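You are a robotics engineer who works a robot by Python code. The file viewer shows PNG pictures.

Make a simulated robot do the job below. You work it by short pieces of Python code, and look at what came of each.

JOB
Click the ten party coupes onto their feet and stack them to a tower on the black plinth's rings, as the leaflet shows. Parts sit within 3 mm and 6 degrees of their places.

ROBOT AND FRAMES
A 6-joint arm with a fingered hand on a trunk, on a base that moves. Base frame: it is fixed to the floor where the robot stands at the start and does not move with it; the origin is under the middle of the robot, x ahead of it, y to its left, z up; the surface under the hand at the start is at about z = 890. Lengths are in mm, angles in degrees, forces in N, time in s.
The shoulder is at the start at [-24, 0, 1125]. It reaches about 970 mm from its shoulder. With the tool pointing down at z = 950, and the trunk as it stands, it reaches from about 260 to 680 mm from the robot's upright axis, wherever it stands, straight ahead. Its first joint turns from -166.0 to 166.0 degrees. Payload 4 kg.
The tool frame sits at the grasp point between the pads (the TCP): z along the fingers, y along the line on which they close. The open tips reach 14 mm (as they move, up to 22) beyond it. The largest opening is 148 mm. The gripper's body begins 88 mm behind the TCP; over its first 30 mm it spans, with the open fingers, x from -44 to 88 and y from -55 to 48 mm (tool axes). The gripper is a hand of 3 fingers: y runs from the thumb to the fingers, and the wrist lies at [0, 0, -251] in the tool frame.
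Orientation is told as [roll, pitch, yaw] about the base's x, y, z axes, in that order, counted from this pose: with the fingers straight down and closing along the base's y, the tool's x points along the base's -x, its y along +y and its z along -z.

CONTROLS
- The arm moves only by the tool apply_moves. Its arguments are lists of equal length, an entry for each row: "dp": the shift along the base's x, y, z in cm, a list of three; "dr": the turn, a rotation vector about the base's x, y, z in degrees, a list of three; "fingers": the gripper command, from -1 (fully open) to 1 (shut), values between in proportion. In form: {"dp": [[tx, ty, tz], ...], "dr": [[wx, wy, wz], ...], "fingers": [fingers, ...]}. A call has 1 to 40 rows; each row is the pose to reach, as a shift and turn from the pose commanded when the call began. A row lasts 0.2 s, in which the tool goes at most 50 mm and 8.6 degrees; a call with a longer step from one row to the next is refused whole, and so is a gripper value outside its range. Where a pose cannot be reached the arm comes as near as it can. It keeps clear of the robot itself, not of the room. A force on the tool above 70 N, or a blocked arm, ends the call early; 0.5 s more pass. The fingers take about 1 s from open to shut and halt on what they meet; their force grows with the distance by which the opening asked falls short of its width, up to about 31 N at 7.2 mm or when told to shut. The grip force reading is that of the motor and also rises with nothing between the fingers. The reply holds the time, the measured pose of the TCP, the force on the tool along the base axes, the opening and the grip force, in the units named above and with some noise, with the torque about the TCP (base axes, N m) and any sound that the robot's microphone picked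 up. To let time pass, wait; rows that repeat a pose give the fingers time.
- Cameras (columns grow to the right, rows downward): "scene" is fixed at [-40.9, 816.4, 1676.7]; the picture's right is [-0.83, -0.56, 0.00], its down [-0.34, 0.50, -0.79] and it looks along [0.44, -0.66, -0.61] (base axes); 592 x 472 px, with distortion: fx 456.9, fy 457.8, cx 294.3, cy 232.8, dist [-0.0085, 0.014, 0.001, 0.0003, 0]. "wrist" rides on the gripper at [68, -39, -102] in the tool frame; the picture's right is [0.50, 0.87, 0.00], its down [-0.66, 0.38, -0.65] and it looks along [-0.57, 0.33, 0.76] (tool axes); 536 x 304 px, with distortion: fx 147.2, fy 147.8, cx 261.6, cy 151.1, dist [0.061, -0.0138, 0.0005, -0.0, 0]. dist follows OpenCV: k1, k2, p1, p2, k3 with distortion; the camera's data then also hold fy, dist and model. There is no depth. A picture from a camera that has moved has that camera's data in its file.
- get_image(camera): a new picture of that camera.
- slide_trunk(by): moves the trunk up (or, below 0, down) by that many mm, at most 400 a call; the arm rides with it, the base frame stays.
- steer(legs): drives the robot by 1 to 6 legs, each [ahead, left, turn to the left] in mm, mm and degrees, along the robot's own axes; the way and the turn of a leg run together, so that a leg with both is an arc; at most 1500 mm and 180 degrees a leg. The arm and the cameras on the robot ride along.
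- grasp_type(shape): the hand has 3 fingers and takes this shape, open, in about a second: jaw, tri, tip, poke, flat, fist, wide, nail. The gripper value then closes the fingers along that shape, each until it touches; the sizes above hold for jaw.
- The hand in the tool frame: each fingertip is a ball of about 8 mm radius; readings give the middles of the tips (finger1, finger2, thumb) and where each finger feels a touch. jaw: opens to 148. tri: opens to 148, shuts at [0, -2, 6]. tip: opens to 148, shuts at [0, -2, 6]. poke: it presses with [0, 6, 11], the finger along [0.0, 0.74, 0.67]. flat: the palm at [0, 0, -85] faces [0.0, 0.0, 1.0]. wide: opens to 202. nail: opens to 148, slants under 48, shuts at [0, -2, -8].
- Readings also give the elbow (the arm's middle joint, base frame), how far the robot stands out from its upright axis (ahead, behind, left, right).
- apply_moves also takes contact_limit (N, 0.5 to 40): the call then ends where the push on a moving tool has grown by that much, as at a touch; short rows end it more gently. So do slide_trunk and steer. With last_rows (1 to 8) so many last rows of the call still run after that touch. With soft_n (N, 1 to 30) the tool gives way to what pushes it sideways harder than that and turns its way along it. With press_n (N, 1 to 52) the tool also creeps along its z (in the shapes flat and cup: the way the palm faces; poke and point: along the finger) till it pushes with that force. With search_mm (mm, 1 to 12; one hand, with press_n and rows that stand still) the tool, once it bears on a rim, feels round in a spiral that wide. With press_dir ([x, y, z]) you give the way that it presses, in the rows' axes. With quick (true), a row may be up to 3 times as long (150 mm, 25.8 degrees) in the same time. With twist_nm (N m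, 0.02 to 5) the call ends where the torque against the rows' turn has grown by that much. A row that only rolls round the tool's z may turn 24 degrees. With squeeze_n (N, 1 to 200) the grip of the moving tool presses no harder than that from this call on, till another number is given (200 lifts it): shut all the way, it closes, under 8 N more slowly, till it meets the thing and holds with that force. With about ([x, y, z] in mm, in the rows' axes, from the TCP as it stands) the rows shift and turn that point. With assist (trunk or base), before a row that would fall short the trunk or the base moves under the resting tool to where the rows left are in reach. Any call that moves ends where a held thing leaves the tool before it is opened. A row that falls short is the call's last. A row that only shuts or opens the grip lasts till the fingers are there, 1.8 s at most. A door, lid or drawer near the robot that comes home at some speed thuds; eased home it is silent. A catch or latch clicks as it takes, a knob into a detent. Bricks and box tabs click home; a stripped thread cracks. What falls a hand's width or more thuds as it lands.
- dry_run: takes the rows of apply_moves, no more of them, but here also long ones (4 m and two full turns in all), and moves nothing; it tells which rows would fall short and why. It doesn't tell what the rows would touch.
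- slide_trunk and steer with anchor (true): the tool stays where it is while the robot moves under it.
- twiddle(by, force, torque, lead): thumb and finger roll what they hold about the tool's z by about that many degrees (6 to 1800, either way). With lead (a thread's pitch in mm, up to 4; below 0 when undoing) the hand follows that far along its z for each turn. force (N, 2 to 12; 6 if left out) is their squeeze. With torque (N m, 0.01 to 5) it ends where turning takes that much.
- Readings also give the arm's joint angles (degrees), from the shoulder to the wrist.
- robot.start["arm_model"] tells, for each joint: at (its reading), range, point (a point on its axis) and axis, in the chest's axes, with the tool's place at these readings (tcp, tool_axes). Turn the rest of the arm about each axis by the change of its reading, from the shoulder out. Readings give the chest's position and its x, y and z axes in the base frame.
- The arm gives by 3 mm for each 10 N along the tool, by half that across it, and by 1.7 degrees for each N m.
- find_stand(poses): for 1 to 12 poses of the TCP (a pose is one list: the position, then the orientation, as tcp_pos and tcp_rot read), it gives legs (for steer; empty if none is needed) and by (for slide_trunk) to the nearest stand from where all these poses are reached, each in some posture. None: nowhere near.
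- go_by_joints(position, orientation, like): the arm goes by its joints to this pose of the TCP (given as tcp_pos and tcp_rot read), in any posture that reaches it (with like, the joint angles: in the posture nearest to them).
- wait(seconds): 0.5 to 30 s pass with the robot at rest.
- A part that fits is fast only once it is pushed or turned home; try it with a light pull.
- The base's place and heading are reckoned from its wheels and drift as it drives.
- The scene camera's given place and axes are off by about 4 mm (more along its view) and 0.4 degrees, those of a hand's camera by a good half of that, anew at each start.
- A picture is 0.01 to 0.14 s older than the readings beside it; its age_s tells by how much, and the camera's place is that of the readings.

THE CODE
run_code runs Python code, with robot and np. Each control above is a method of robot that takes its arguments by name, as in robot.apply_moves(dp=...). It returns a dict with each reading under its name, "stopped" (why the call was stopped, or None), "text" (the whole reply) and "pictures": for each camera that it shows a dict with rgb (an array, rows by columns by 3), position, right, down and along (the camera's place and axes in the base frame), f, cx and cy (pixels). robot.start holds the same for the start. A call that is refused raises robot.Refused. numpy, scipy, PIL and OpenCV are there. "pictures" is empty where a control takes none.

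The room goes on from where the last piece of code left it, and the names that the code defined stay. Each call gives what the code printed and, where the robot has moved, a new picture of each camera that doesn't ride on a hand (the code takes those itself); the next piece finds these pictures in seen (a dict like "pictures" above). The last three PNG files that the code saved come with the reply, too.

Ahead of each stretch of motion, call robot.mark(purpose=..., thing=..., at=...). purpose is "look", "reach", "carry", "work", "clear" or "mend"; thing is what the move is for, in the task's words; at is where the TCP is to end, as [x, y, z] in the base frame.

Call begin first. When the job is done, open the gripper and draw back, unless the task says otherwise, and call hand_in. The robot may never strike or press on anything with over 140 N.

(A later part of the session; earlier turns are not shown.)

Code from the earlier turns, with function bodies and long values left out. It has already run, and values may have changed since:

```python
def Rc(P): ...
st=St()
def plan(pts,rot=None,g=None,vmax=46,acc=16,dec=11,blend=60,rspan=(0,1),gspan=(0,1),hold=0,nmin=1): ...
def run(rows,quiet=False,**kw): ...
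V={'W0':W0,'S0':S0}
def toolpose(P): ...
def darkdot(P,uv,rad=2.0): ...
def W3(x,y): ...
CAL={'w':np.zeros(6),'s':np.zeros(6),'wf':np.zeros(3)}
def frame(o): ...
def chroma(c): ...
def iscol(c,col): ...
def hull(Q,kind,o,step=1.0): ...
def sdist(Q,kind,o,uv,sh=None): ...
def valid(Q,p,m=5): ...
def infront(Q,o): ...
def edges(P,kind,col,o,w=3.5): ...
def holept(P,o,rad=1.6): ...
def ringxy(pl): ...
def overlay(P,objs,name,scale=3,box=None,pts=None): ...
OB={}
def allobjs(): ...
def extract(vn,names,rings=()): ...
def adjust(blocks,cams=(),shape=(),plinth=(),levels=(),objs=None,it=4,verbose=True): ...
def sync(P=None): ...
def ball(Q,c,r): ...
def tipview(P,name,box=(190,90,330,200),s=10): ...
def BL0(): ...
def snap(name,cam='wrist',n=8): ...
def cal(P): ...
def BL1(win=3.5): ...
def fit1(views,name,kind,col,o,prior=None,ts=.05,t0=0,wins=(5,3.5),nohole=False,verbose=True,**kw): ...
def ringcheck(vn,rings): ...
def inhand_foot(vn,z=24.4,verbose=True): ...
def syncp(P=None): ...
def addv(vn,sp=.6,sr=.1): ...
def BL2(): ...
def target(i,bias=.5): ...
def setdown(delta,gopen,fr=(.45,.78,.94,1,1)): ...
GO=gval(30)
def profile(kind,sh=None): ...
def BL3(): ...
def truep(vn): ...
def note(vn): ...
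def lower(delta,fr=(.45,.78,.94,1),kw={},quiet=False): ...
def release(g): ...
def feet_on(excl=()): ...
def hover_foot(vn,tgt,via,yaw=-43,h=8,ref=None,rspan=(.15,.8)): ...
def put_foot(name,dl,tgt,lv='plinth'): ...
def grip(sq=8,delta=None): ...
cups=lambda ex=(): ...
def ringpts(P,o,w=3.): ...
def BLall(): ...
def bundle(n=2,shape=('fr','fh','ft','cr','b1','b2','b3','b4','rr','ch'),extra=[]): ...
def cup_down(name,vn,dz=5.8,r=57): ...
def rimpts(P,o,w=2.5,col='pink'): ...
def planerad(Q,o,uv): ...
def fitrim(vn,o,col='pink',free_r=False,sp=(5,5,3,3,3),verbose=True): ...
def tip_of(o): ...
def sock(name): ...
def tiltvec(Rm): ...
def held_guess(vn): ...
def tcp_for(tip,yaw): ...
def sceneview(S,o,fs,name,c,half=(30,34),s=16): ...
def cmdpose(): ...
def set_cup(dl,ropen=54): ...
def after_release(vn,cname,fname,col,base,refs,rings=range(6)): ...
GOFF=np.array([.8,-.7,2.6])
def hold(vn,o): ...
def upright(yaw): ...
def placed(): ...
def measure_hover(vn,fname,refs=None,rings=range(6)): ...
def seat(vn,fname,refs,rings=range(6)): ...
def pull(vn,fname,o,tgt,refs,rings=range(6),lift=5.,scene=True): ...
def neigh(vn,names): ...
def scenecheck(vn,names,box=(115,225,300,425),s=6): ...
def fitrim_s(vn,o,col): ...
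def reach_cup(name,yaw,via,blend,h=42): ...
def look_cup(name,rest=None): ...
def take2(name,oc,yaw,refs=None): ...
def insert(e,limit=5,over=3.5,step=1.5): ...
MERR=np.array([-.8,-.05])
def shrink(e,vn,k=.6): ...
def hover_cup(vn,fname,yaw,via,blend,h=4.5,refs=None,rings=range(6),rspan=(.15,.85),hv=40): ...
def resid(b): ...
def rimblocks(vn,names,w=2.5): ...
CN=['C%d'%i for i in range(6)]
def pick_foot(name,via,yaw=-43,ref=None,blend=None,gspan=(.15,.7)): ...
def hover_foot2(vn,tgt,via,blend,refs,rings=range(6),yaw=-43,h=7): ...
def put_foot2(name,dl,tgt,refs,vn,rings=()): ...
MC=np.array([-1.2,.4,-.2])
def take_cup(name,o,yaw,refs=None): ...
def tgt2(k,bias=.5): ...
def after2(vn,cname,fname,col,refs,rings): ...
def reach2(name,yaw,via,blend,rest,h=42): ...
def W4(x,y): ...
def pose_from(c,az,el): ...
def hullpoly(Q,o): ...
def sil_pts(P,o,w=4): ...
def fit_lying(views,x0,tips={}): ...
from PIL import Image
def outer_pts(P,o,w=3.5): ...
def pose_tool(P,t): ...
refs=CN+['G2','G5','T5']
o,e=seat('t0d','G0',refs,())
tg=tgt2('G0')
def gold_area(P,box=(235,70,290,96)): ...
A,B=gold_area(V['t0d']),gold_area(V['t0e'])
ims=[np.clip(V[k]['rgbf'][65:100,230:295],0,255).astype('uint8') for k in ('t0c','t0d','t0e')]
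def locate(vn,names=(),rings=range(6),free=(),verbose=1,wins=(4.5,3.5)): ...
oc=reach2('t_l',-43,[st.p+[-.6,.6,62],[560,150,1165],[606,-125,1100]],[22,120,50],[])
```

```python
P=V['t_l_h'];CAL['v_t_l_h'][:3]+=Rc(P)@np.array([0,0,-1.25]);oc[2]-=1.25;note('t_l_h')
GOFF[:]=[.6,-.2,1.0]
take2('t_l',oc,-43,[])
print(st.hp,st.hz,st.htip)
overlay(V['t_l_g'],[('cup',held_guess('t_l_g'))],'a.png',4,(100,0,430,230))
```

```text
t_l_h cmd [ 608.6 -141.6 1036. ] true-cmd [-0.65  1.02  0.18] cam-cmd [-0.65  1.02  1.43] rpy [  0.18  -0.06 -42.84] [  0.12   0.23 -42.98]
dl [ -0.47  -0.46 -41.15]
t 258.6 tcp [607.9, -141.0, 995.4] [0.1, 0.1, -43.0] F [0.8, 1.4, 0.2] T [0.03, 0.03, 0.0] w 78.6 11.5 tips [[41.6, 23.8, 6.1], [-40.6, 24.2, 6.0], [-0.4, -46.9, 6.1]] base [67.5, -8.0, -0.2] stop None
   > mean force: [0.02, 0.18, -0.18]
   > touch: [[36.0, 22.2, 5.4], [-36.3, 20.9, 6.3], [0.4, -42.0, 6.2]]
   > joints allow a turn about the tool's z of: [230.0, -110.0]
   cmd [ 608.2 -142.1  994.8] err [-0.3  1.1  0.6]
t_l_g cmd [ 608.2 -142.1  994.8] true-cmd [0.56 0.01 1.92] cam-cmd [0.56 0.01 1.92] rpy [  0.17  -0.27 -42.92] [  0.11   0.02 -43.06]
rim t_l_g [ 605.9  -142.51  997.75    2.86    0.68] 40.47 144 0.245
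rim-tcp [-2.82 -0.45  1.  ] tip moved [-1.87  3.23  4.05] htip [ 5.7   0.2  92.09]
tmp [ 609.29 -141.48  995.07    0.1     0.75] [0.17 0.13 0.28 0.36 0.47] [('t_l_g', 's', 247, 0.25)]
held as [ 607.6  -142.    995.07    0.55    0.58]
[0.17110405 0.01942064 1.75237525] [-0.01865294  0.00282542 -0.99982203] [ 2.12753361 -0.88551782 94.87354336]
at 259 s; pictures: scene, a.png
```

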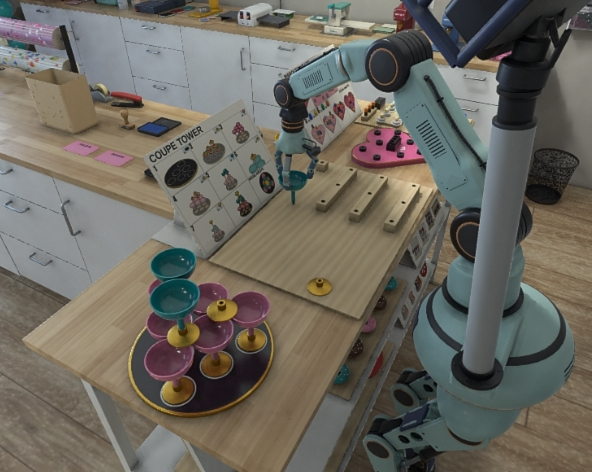

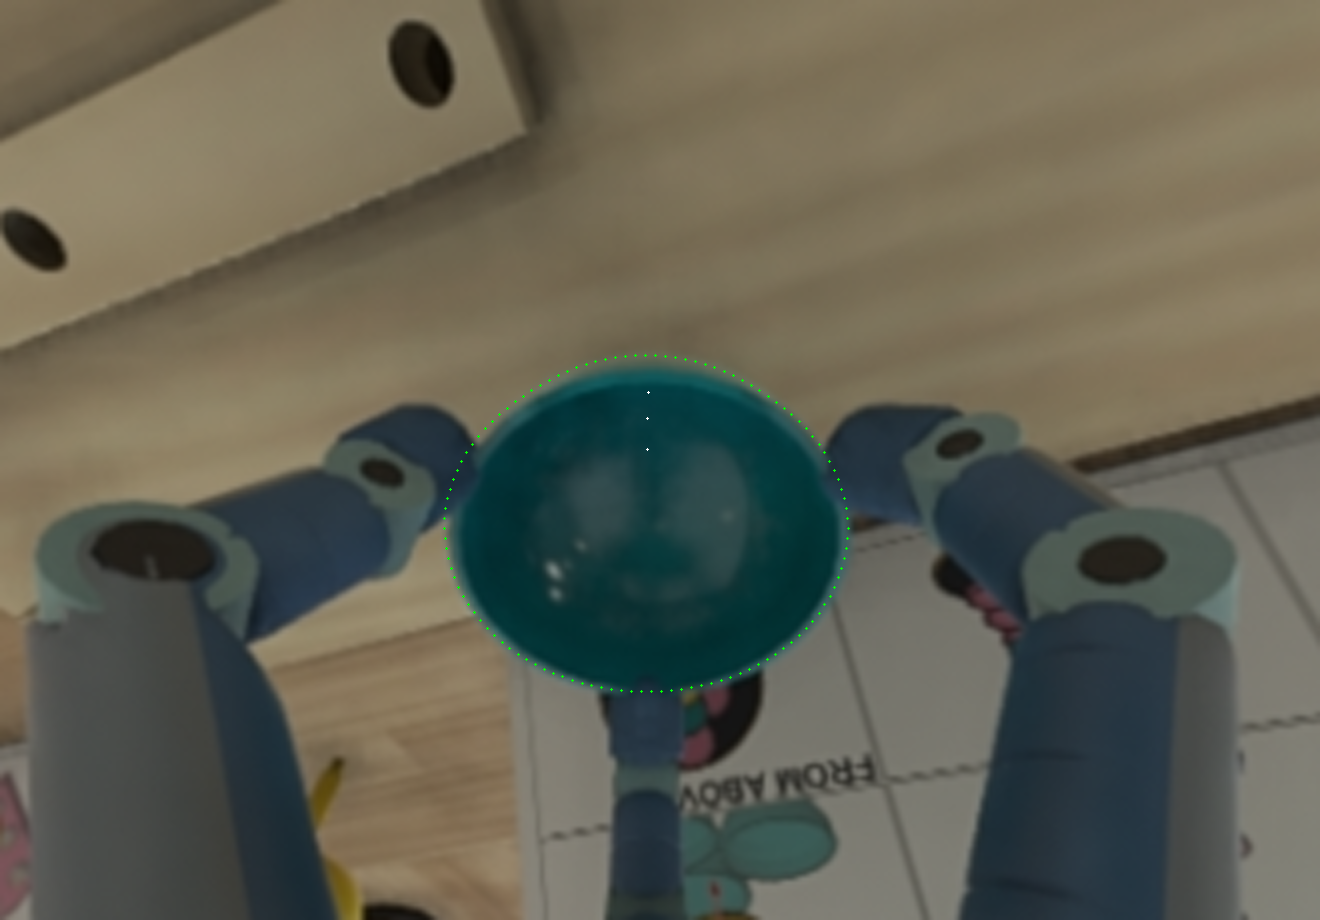

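```python
P=V['t_l_g'];p,Rt=toolpose(cal(P))
for t in ([-1,.5,2,-.02,.01],[-1.5,1,1.5,-.04,.02],[-1,.5,3,0,0]):
    o=fitrim('t_l_g',pose_tool(P,np.array(t)),'teal');o=fitrim('t_l_g',o,'teal');print((Rt.T@(o[:3]-p)).round(2),(Rt.T@frame(o)[:,2]).round(3),'tip',tip_of(o).round(1))
overlay(P,[('cup',o)],'a.png',8,(200,75,325,190))
S=snap('St_l_g','scene',14);sceneview(S,o,[],'b.png',o[:3]-[0,0,45],half=(26,28),s=16)
```

```text
rim t_l_g [ 608.42 -141.45  995.56    0.12    0.35] 40.47 164 0.096
rim t_l_g [ 608.42 -141.45  995.56    0.12    0.35] 40.47 164 0.096
[-0.06  0.98  1.27] [-0.011  0.006 -1.   ] tip [ 607.9 -141.3  902.4]
rim t_l_g [ 608.42 -141.45  995.56    0.12    0.35] 40.47 164 0.097
rim t_l_g [ 608.42 -141.45  995.56    0.12    0.35] 40.47 164 0.096
[-0.06  0.98  1.27] [-0.011  0.006 -1.   ] tip [ 607.9 -141.3  902.4]
rim t_l_g [ 608.42 -141.45  995.56    0.12    0.34] 40.47 164 0.096
rim t_l_g [ 608.42 -141.45  995.56    0.12    0.35] 40.47 164 0.096
[-0.06  0.98  1.27] [-0.011  0.006 -1.   ] tip [ 607.9 -141.3  902.4]
at 259 s; pictures: a.png, b.png
```

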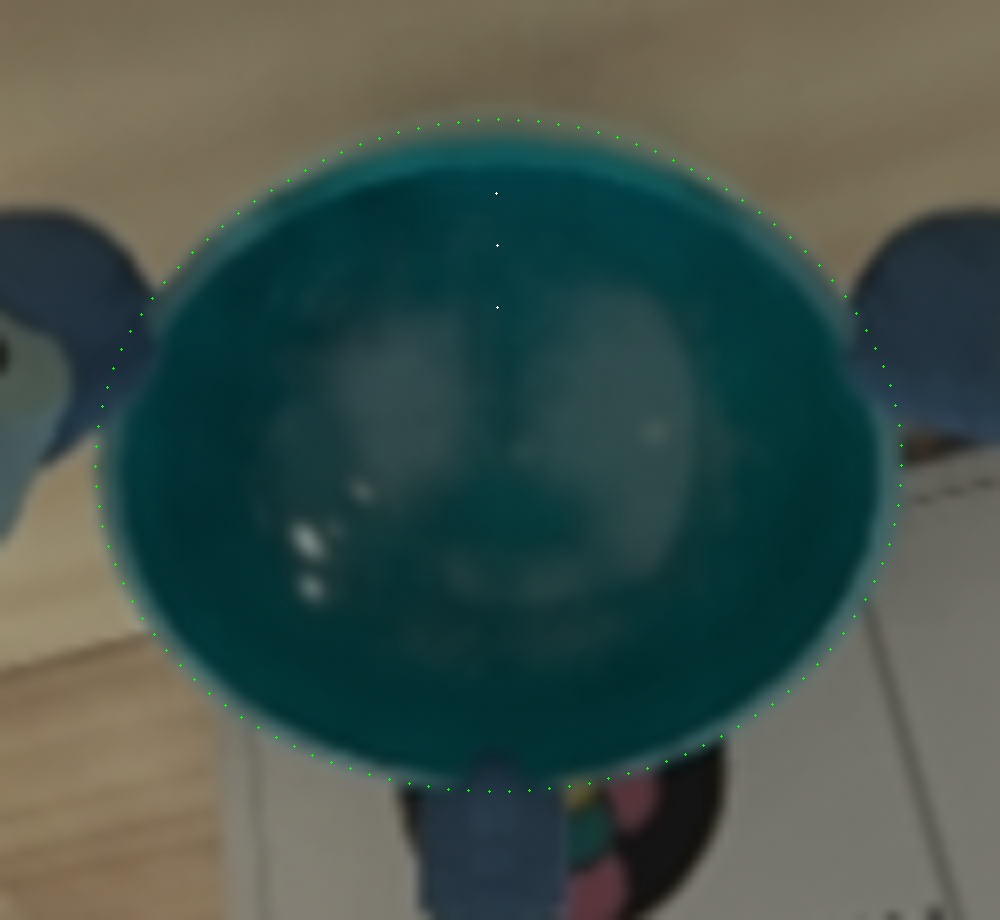

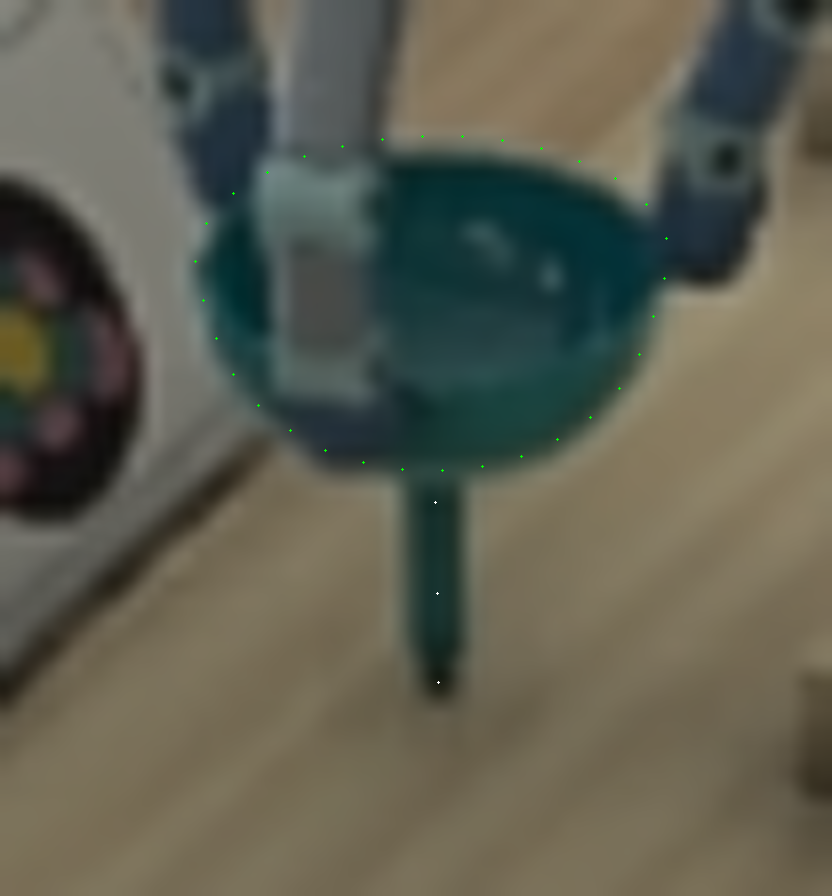

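```python
hold('t_l_g',o);print(st.htip,st.hzn)
refs=CN+['G0','G5','T5','T0']
e=hover_cup('t2a','G2',-43,[st.p+[0,0,60],[560,-20,1166]],[30,90,24],refs=refs,rings=(),hv=42)
print(st.hp,st.hz)
```

```text
[ 1.14453251 -0.1817073  94.39578224] [-0.0054287   0.00454701 -0.99997493]
t 263.1 tcp [431.2, 374.0, 1125.1] [0.4, -0.2, -42.9] F [0.4, 0.5, 0.1] T [0.0, -0.01, 0.01] w 78.6 12.6 tips [[42.2, 23.7, 5.9], [-39.9, 23.8, 5.7], [-0.4, -46.9, 6.1]] base [67.5, -8.0, -0.2] stop None
   > touch: [[36.2, 21.7, 5.7], [-35.9, 20.0, 6.2], [-0.3, -41.9, 6.3]]
   > joints allow a turn about the tool's z of: [170.0, -170.0]
   cmd [ 431.   372.4 1125.7] err [ 0.2  1.6 -0.6]
v_t2a [ 0.92  1.16 -1.13  0.04 -0.12  0.01] [0.2  0.17 0.11 0.04 0.05 0.04]
[('G5', 'si', 79, 0.22), ('C2', 'ri', 132, 0.12), ('C4', 'ri', 92, 0.19), ('C5', 'ri', 94, 0.1), ('T5', 'ri', 119, 0.22), ('T0', 'ri', 76, 0.19)]
t2a cmd [ 431.   372.4 1125.7] true-cmd [-0.31  1.27  1.02] cam-cmd [-0.64  0.41 -0.59] rpy [  0.33  -0.51 -42.95] [  0.35  -0.21 -43.01]
rim t2a [ 430.15  374.29 1125.27   -0.14   -0.02] 40.47 167 0.098
tip-socket [0.3  1.05 5.28] [0.25 1.19 5.47]
[0.14877282 1.07664794 1.46334723] [-0.0069282   0.00730082 -0.99994935]
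at 263 s; pictures: scene, a.png, b.png
```

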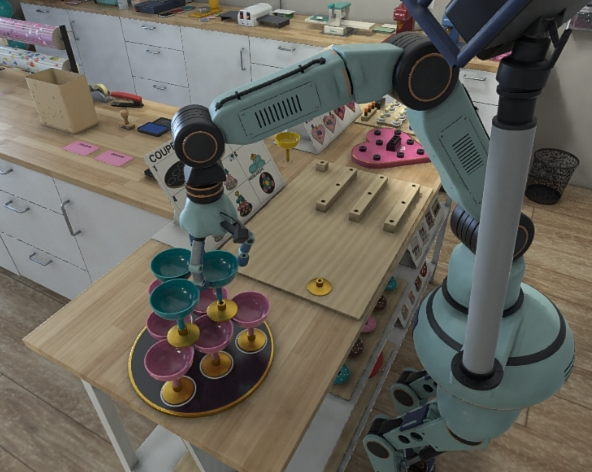

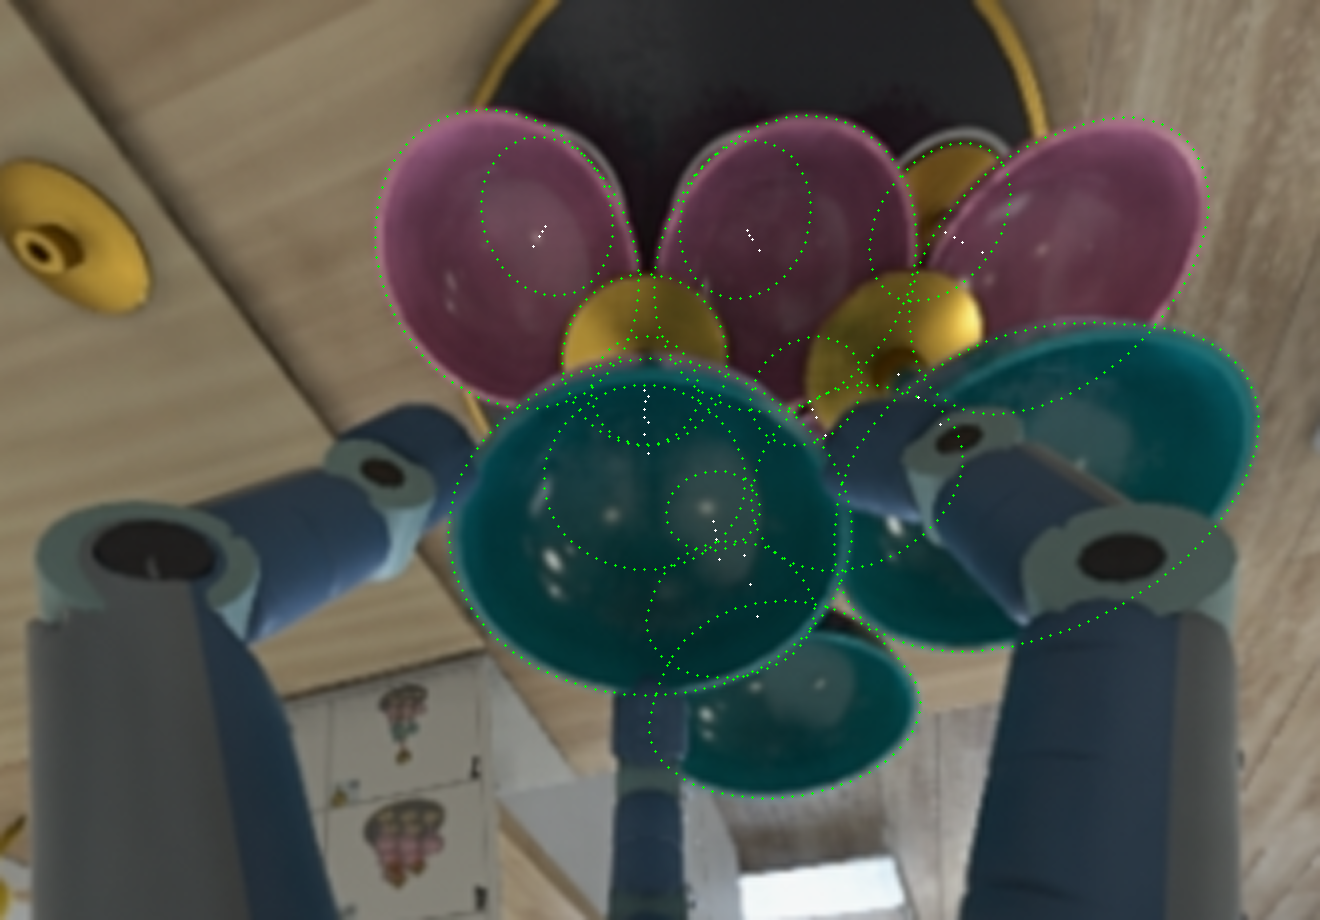

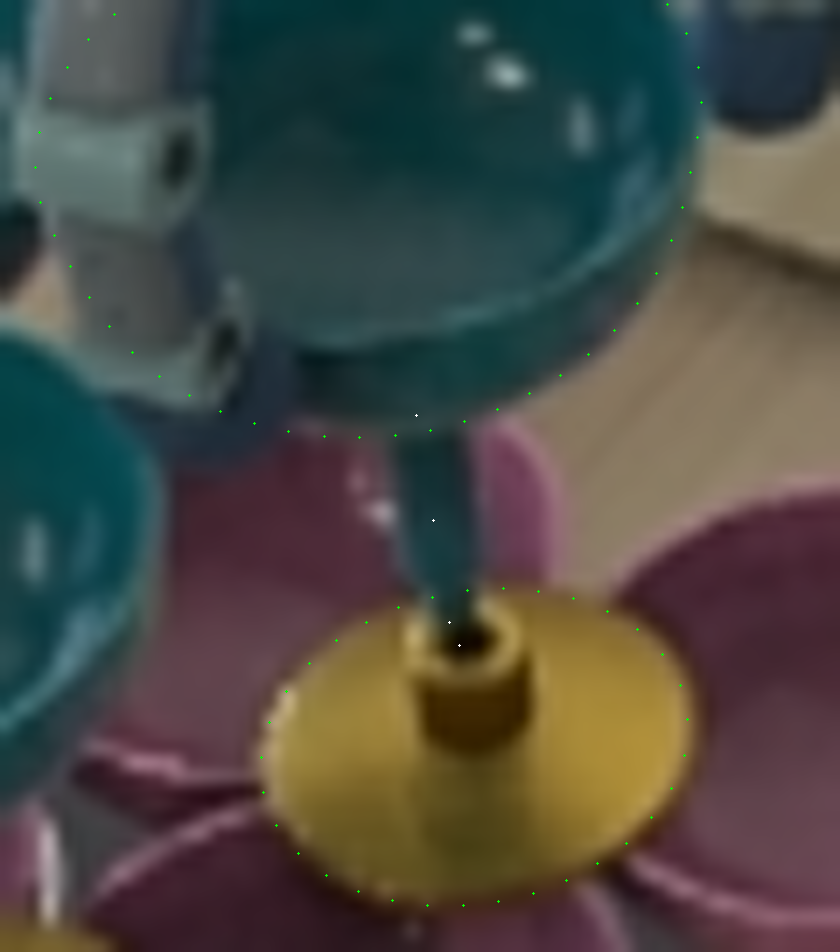

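```python
f=fit1(['t2a'],'tmp','foot','gold',OB['G2']['o'],prior=(3,3,.2),ts=.1,nohole=True);OB.pop('tmp');print(OB['G2']['o'])
r=insert(np.array([.3,.9,5.3]),limit=3.5,step=1.2,over=3)
print([l for l in r['text'].split('\n') if 'heard' in l or 'stopped' in l])
o,e=seat('t2b','G2',refs,())
neigh('t2b',['T5','T0','C2','C4'])
overlay(V['t2b'],[('cup',o)]+[(OB[k]['kind'],OB[k]['o']) for k in ['T0','T5','C2','C4','C5','G2','G5']],'a.png',4,(100,0,430,230))
S=snap('St2b','scene',12);sceneview(S,o,['G2'],'b.png',sock('G2')+[0,0,30],s=14)
```

```text
tmp [ 429.99  373.21 1005.22   -0.      0.  ] [0.11 0.12 0.2  0.1  0.1 ] [('t2a', 's', 66, 0.03)]
[ 429.87371154  373.00252908 1005.2           0.            0.        ]
t 266.5 tcp [431.0, 373.1, 1109.6] [0.5, -0.2, -42.9] F [-0.1, -0.7, 2.8] T [0.0, -0.03, 0.01] w 78.6 11.9 tips [[41.2, 23.6, 5.5], [-41.2, 23.6, 6.0], [-0.4, -46.9, 6.1]] base [67.5, -8.0, -0.2] stop None
   > touch: [[36.8, 22.6, 5.8], [-36.7, 20.8, 6.3], [0.1, -42.5, 6.5]]
   > joints allow a turn about the tool's z of: [170.0, -170.0]
   > heard: snap
   cmd [ 430.7  371.5 1107. ] err [0.3 1.6 2.6]
['heard: snap']
t2b cmd [ 430.7  371.5 1107. ] true-cmd [-0.01  1.05  3.35] cam-cmd [0.57 0.12 2.08] rpy [  0.39  -0.54 -42.94] [  0.4   -0.33 -43.01]
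rim t2b [ 430.28  373.19 1109.01   -0.19   -0.09] 40.47 168 0.101
seat tip-socket [  0.56  -0.12 -10.98]
T5 moved [-0.15 -0.15  0.22]
T0 moved [-0.14 -0.04 -0.03]
C2 moved [ 0.19  0.02 -0.17]
C4 moved [ 0.06  0.36 -0.44]
at 267 s; pictures: scene, a.png, b.png
```

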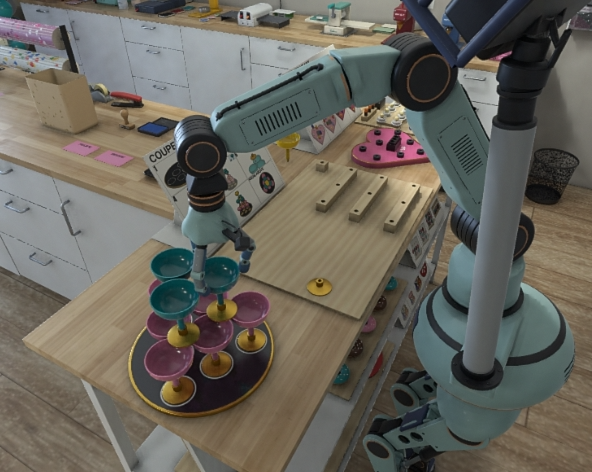

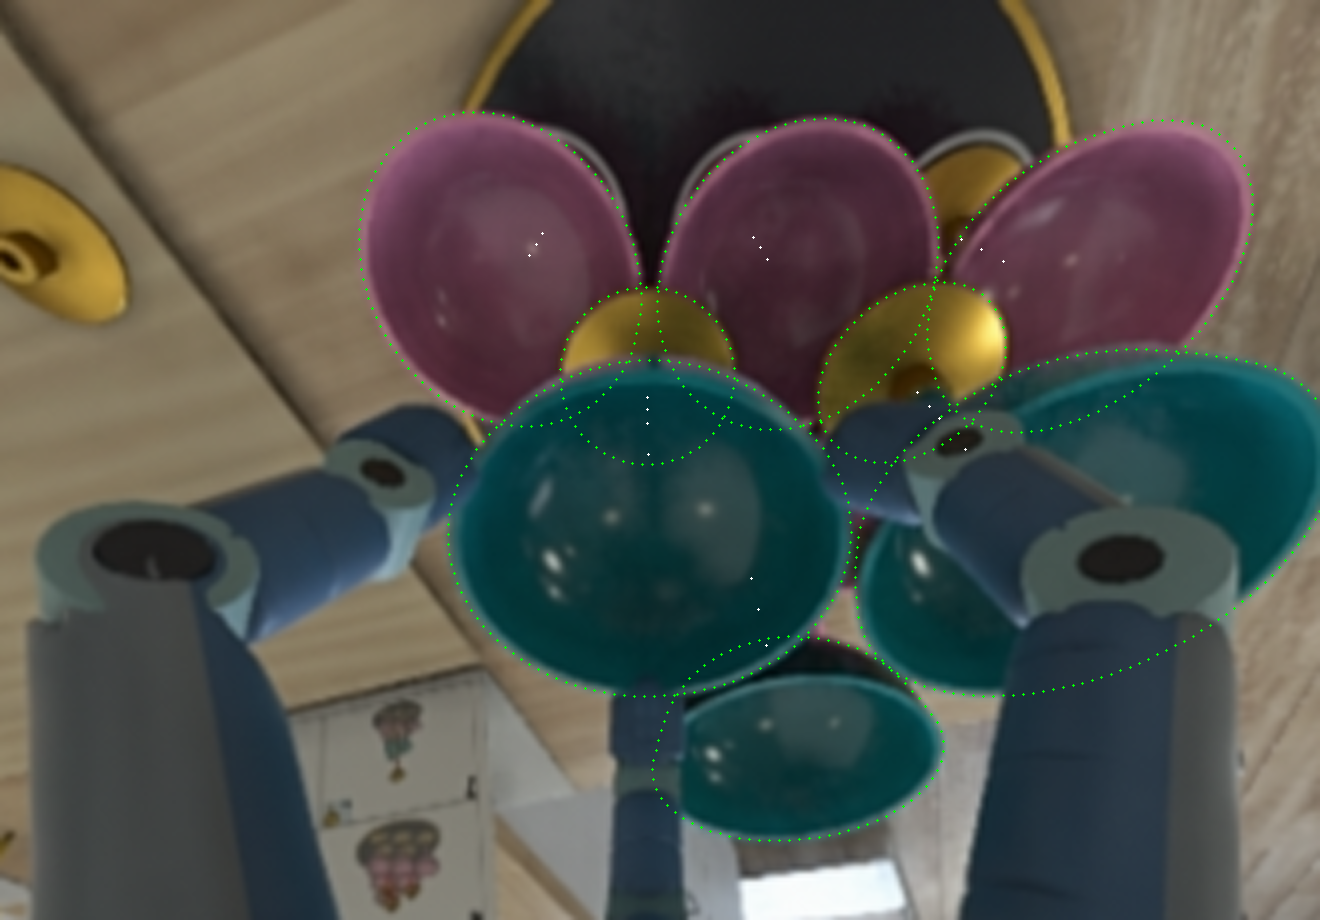

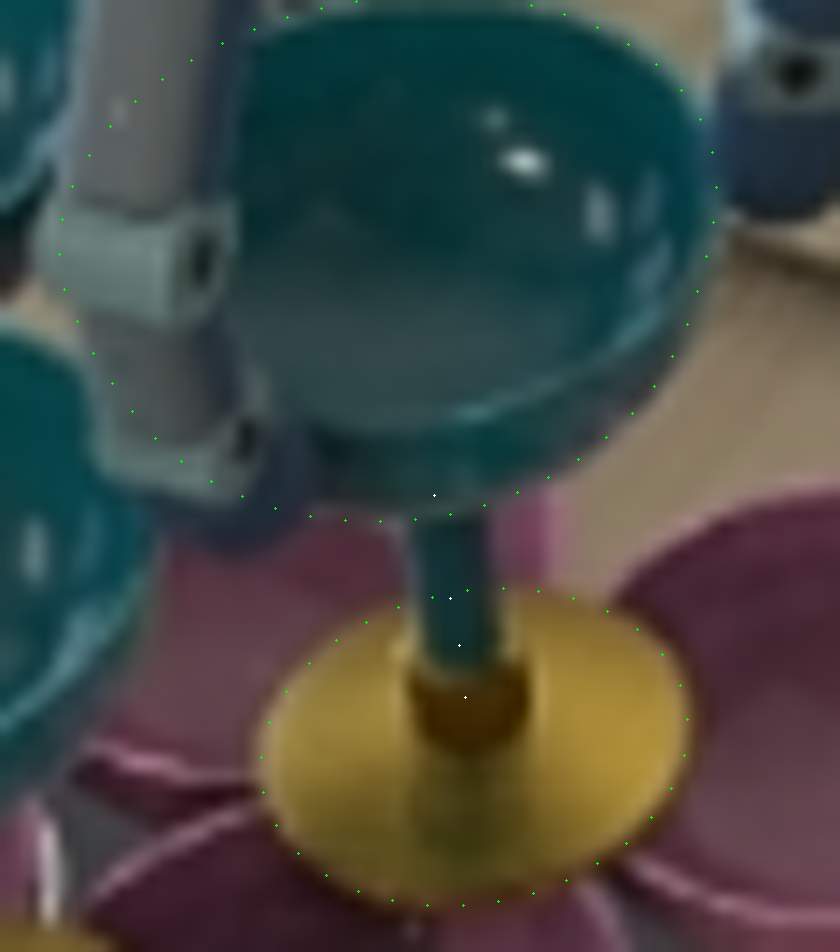

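```python
tg=tgt2('G2',.9);print(tg)
dl,f,g=pull('t2c','G2',o,tg,refs,rings=(),lift=7.5)
neigh('t2c',['T5','T0']);print(dl)
```

```text
[ 429.39875565  372.85925674 1005.1       ]
t 267.2 tcp [429.6, 372.5, 1114.3] [0.4, -0.2, -42.9] F [0.7, -0.6, 0.1] T [0.01, 0.0, 0.01] w 78.6 12.3 tips [[41.2, 23.6, 5.5], [-41.2, 23.6, 6.0], [-0.4, -46.9, 6.1]] base [67.5, -8.0, -0.2] stop None
   > touch: [[36.9, 21.0, 6.0], [-35.8, 20.4, 5.2], [-0.7, -41.8, 6.0]]
   > joints allow a turn about the tool's z of: [170.0, -170.0]
   cmd [ 429.6  371.5 1114.5] err [-0.   1.  -0.2]
t2c cmd [ 429.6  371.5 1114.5] true-cmd [-0.19  0.16  0.92] cam-cmd [-1.12 -1.12  0.6 ] rpy [  0.33  -0.54 -42.94] [  0.36  -0.28 -43.06]
rim t2c [ 428.92  372.25 1113.88   -0.27    0.02] 40.47 167 0.097
tmp [ 429.04  372.26 1010.08   -0.31    0.05] [0.13 0.12 0.33 0.28 0.27] [('t2c', 's', 60, 0.17), ('St2c', 's', 73, 0.28)]
foot-target [-0.36 -0.6   4.98] model [-0.51 -1.1   4.18]
T5 moved [-0.14 -0.09  0.2 ]
T0 moved [-0.27 -0.17  0.03]
[ 0.50778897  1.09733451 -4.17689554]
at 267 s; pictures: scene, b.png, a.png
```

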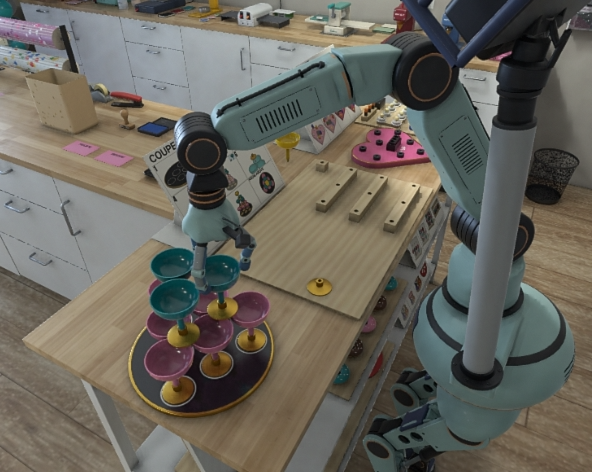

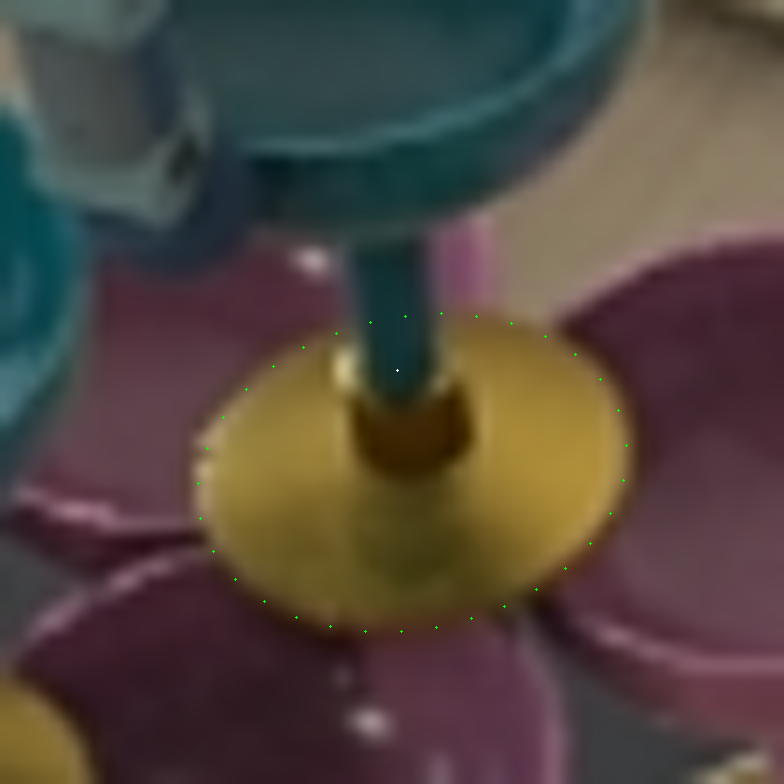

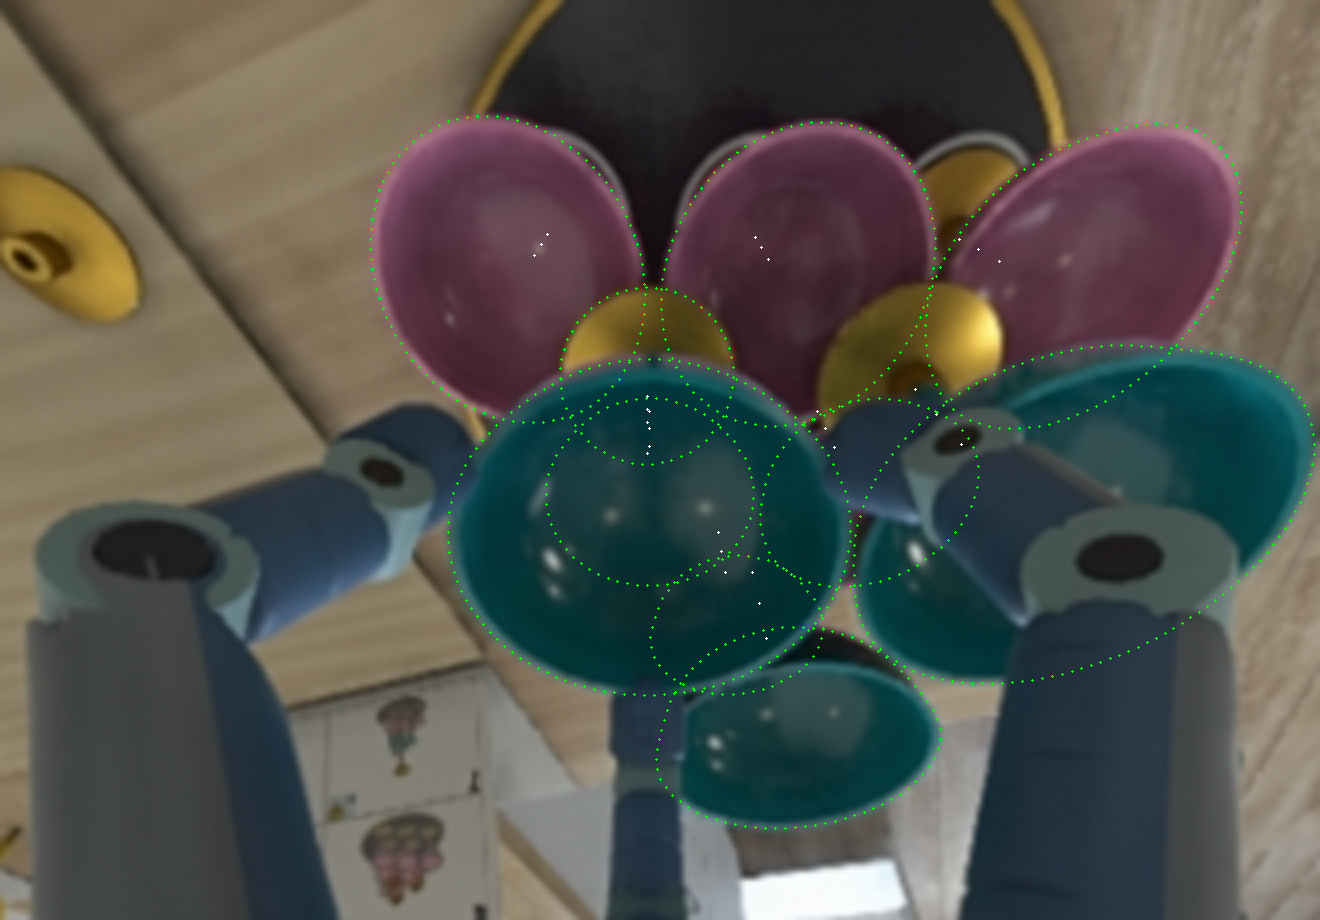

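```python
r=set_cup([.4,.4,-4.9],52.5)
after2('t2d','T2','G2','teal',refs,())
neigh('t2d',['T5','T0'])
def clear(vn,names):
    p=truep(vn);Rt=toolpose(V[vn])[1];tips=p+np.array(V[vn]['read']['fingertips'])@Rt.T
    for k in names: print(k,(np.linalg.norm(tips[:,:2]-OB[k]['o'][:2],axis=1)-51).round(2))
clear('t2d',['T2','T5','T0']);print(truep('t2d'),OB['T2']['o'])
```

```text
t 268.7 tcp [429.6, 372.8, 1110.4] [0.4, -0.2, -42.9] F [-0.4, -0.4, 0.7] T [-0.01, 0.03, -0.03] w 88.9 0.2 tips [[44.9, 25.4, 6.0], [-44.6, 26.1, 6.0], [-0.8, -52.1, 6.0]] base [67.5, -8.0, -0.2] stop None
   > joints allow a turn about the tool's z of: [170.0, -170.0]
   cmd [ 430.   371.9 1109.6] err [-0.4  0.9  0.8]
t2d cmd [ 430.   371.9 1109.6] true-cmd [-0.11  1.19  1.02] cam-cmd [ 0.25  1.03 -0.24] rpy [  0.42  -0.45 -42.93] [  0.39  -0.23 -43.03]
rim t2d [ 429.49  373.87 1108.78   -0.19    0.07] 40.47 180 0.101
tmp [ 429.34  373.87 1108.74   -0.07   -0.05] [0.14 0.1  0.2  0.18 0.19] [('t2d', 's', 259, 0.35)]
tmp [ 429.77  374.17 1005.11    0.      0.  ] [0.1  0.12 0.2  0.1  0.1 ] [('t2d', 's', 59, 0.03)]
rim err [ -0.53   0.36 103.98] outline err [ -0.68   0.36 103.94] foot err [-0.25  0.66  0.31]
T5 moved [-0.06  0.04  0.14]
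T0 moved [ 0.93 -0.48 -0.35]
T2 [-0.36  1.29  1.46]
T5 [ 0.71 52.21 86.13]
T0 [53.23  0.36 86.02]
[ 429.92066129  373.09738041 1110.5996939 ] [ 429.53333766  373.96863042 1108.7805587     0.            0.        ]
at 269 s; pictures: scene, a.png
```

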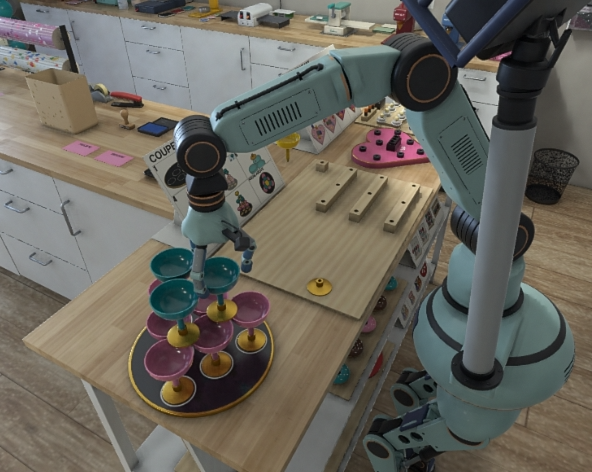

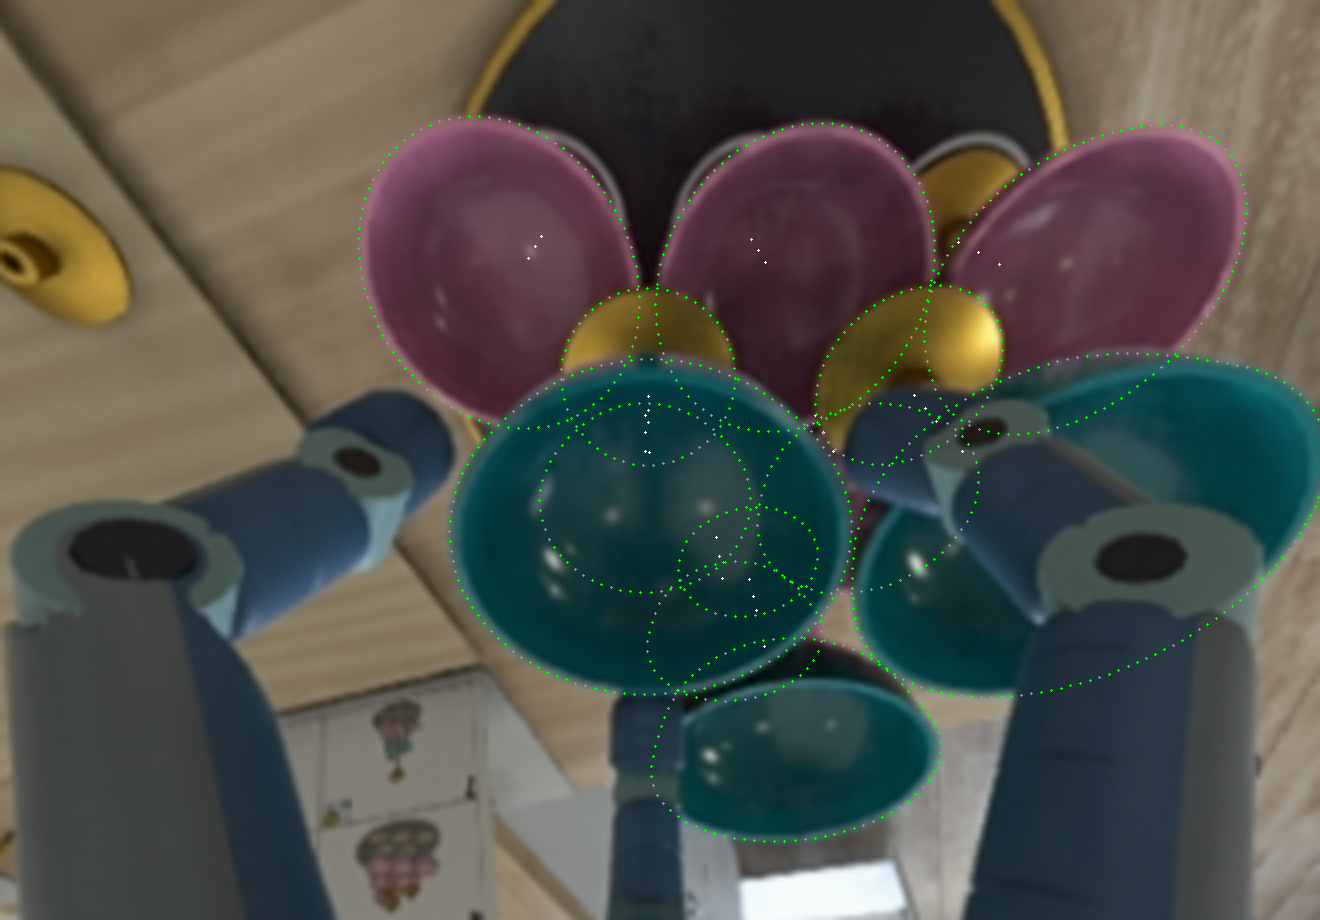

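```python
robot.mark(purpose='clear',thing='teal coupe',at=(st.p+[0,0,60]).round(0).tolist())
o=OB['fe']['o'];print(OB['fe'])
tp=o[:3]+[0,0,24.3]-[*MERR,0]
via=[st.p+[-.7,.3,4],st.p+[-.7,.3,62],[385,225,1150],[tp[0],tp[1],1010]]
rows=plan(via+[tp],rot=-43,g=GO,gspan=(.2,.7),blend=[1,22,70,45],dec=8,acc=10)
print((np.array(rows['dp'])*10+st.p).round(1),rows['fingers'])
```

```text
{'kind': 'foot', 'col': 'gold', 'o': array([355.67024558, 119.44516213, 900.5224151 ,  -0.02423155,  -0.04243076]), 'lv': 'mat'}
[[ 429.3  372.2 1116.5]
 [ 429.3  372.2 1133.4]
 [ 428.8  370.5 1160.1]
 [ 419.3  338.7 1166.7]
 [ 406.2  295.3 1160.3]
 [ 393.5  252.7 1149.3]
 [ 382.4  214.5 1127. ]
 [ 373.7  183.3 1094.7]
 [ 366.4  156.1 1058.5]
 [ 359.9  132.2 1022.4]
 [ 357.   121.4  988.5]
 [ 356.5  119.5  960.7]
 [ 356.5  119.5  940.8]
 [ 356.5  119.5  928.8]
 [ 356.5  119.5  924.8]] [-0.2027, -0.2027, -0.2027, -0.2027, -0.0932, 0.0279, 0.149, 0.2701, 0.3912, 0.4054, 0.4054, 0.4054, 0.4054, 0.4054, 0.4054]
at 269 s; pictures: none, as the robot has not moved
```

```python
robot.mark(purpose='reach',thing='gold foot',at=tp.round(0).tolist())
assert 'every row is in reach' in robot.dry_run(**rows)['text']
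r=run(rows)
OB['fe']['prior']=(OB['fe']['o'][:3].copy(),np.array([3,3,.2]))
vn='fe_g';P=snap(vn);locate(vn,[],rings=(),free=['fe'],verbose=1);note(vn)
d=OB['fe']['o'][:3]+[0,0,24.3]-truep(vn);print('offset',d.round(2),OB['fe']['o'].round(2))
overlay(P,[('foot',OB['fe']['o'])],'a.png',3)
S=snap('S8','scene',14);overlay(S,[(OB[k]['kind'],OB[k]['o']) for k in ['T0','T2','T5','G2','G5','C2','C4','C5']],'b.png',6,(125,230,295,410))
```

```text
t 272.0 tcp [357.1, 121.0, 926.6] [-0.1, 0.0, -43.0] F [0.2, -0.6, 0.3] T [-0.01, 0.02, 0.02] w 43.9 0.1 tips [[25.9, 15.4, 6.7], [-25.1, 15.3, 6.1], [0.3, -30.2, 5.8]] base [67.5, -8.0, -0.2] stop None
   > joints allow a turn about the tool's z of: [190.0, -150.0]
   cmd [356.5 119.5 924.8] err [0.6 1.5 1.8]
v_fe_g [-0.01 -0.5   0.43  0.    0.05  0.04] [0.77 0.63 0.57 0.1  0.1  0.1 ]
fe [357.06 119.21 900.55  -0.01   0.01] [0.81 0.81 0.09 0.05 0.05] 
[('fe', 'si', 127, 0.14), ('fe', 'ho', 2, 0.32)]
fe_g cmd [356.5 119.5 924.8] true-cmd [ 1.05 -0.09 -0.4 ] cam-cmd [ 1.14 -0.1   0.24] rpy [  0.02  -0.2  -42.94] [ -0.09   0.06 -43.08]
offset [-0.46 -0.19  0.43] [357.06 119.21 900.55  -0.01   0.01]
at 272 s; pictures: scene, a.png, b.png
```

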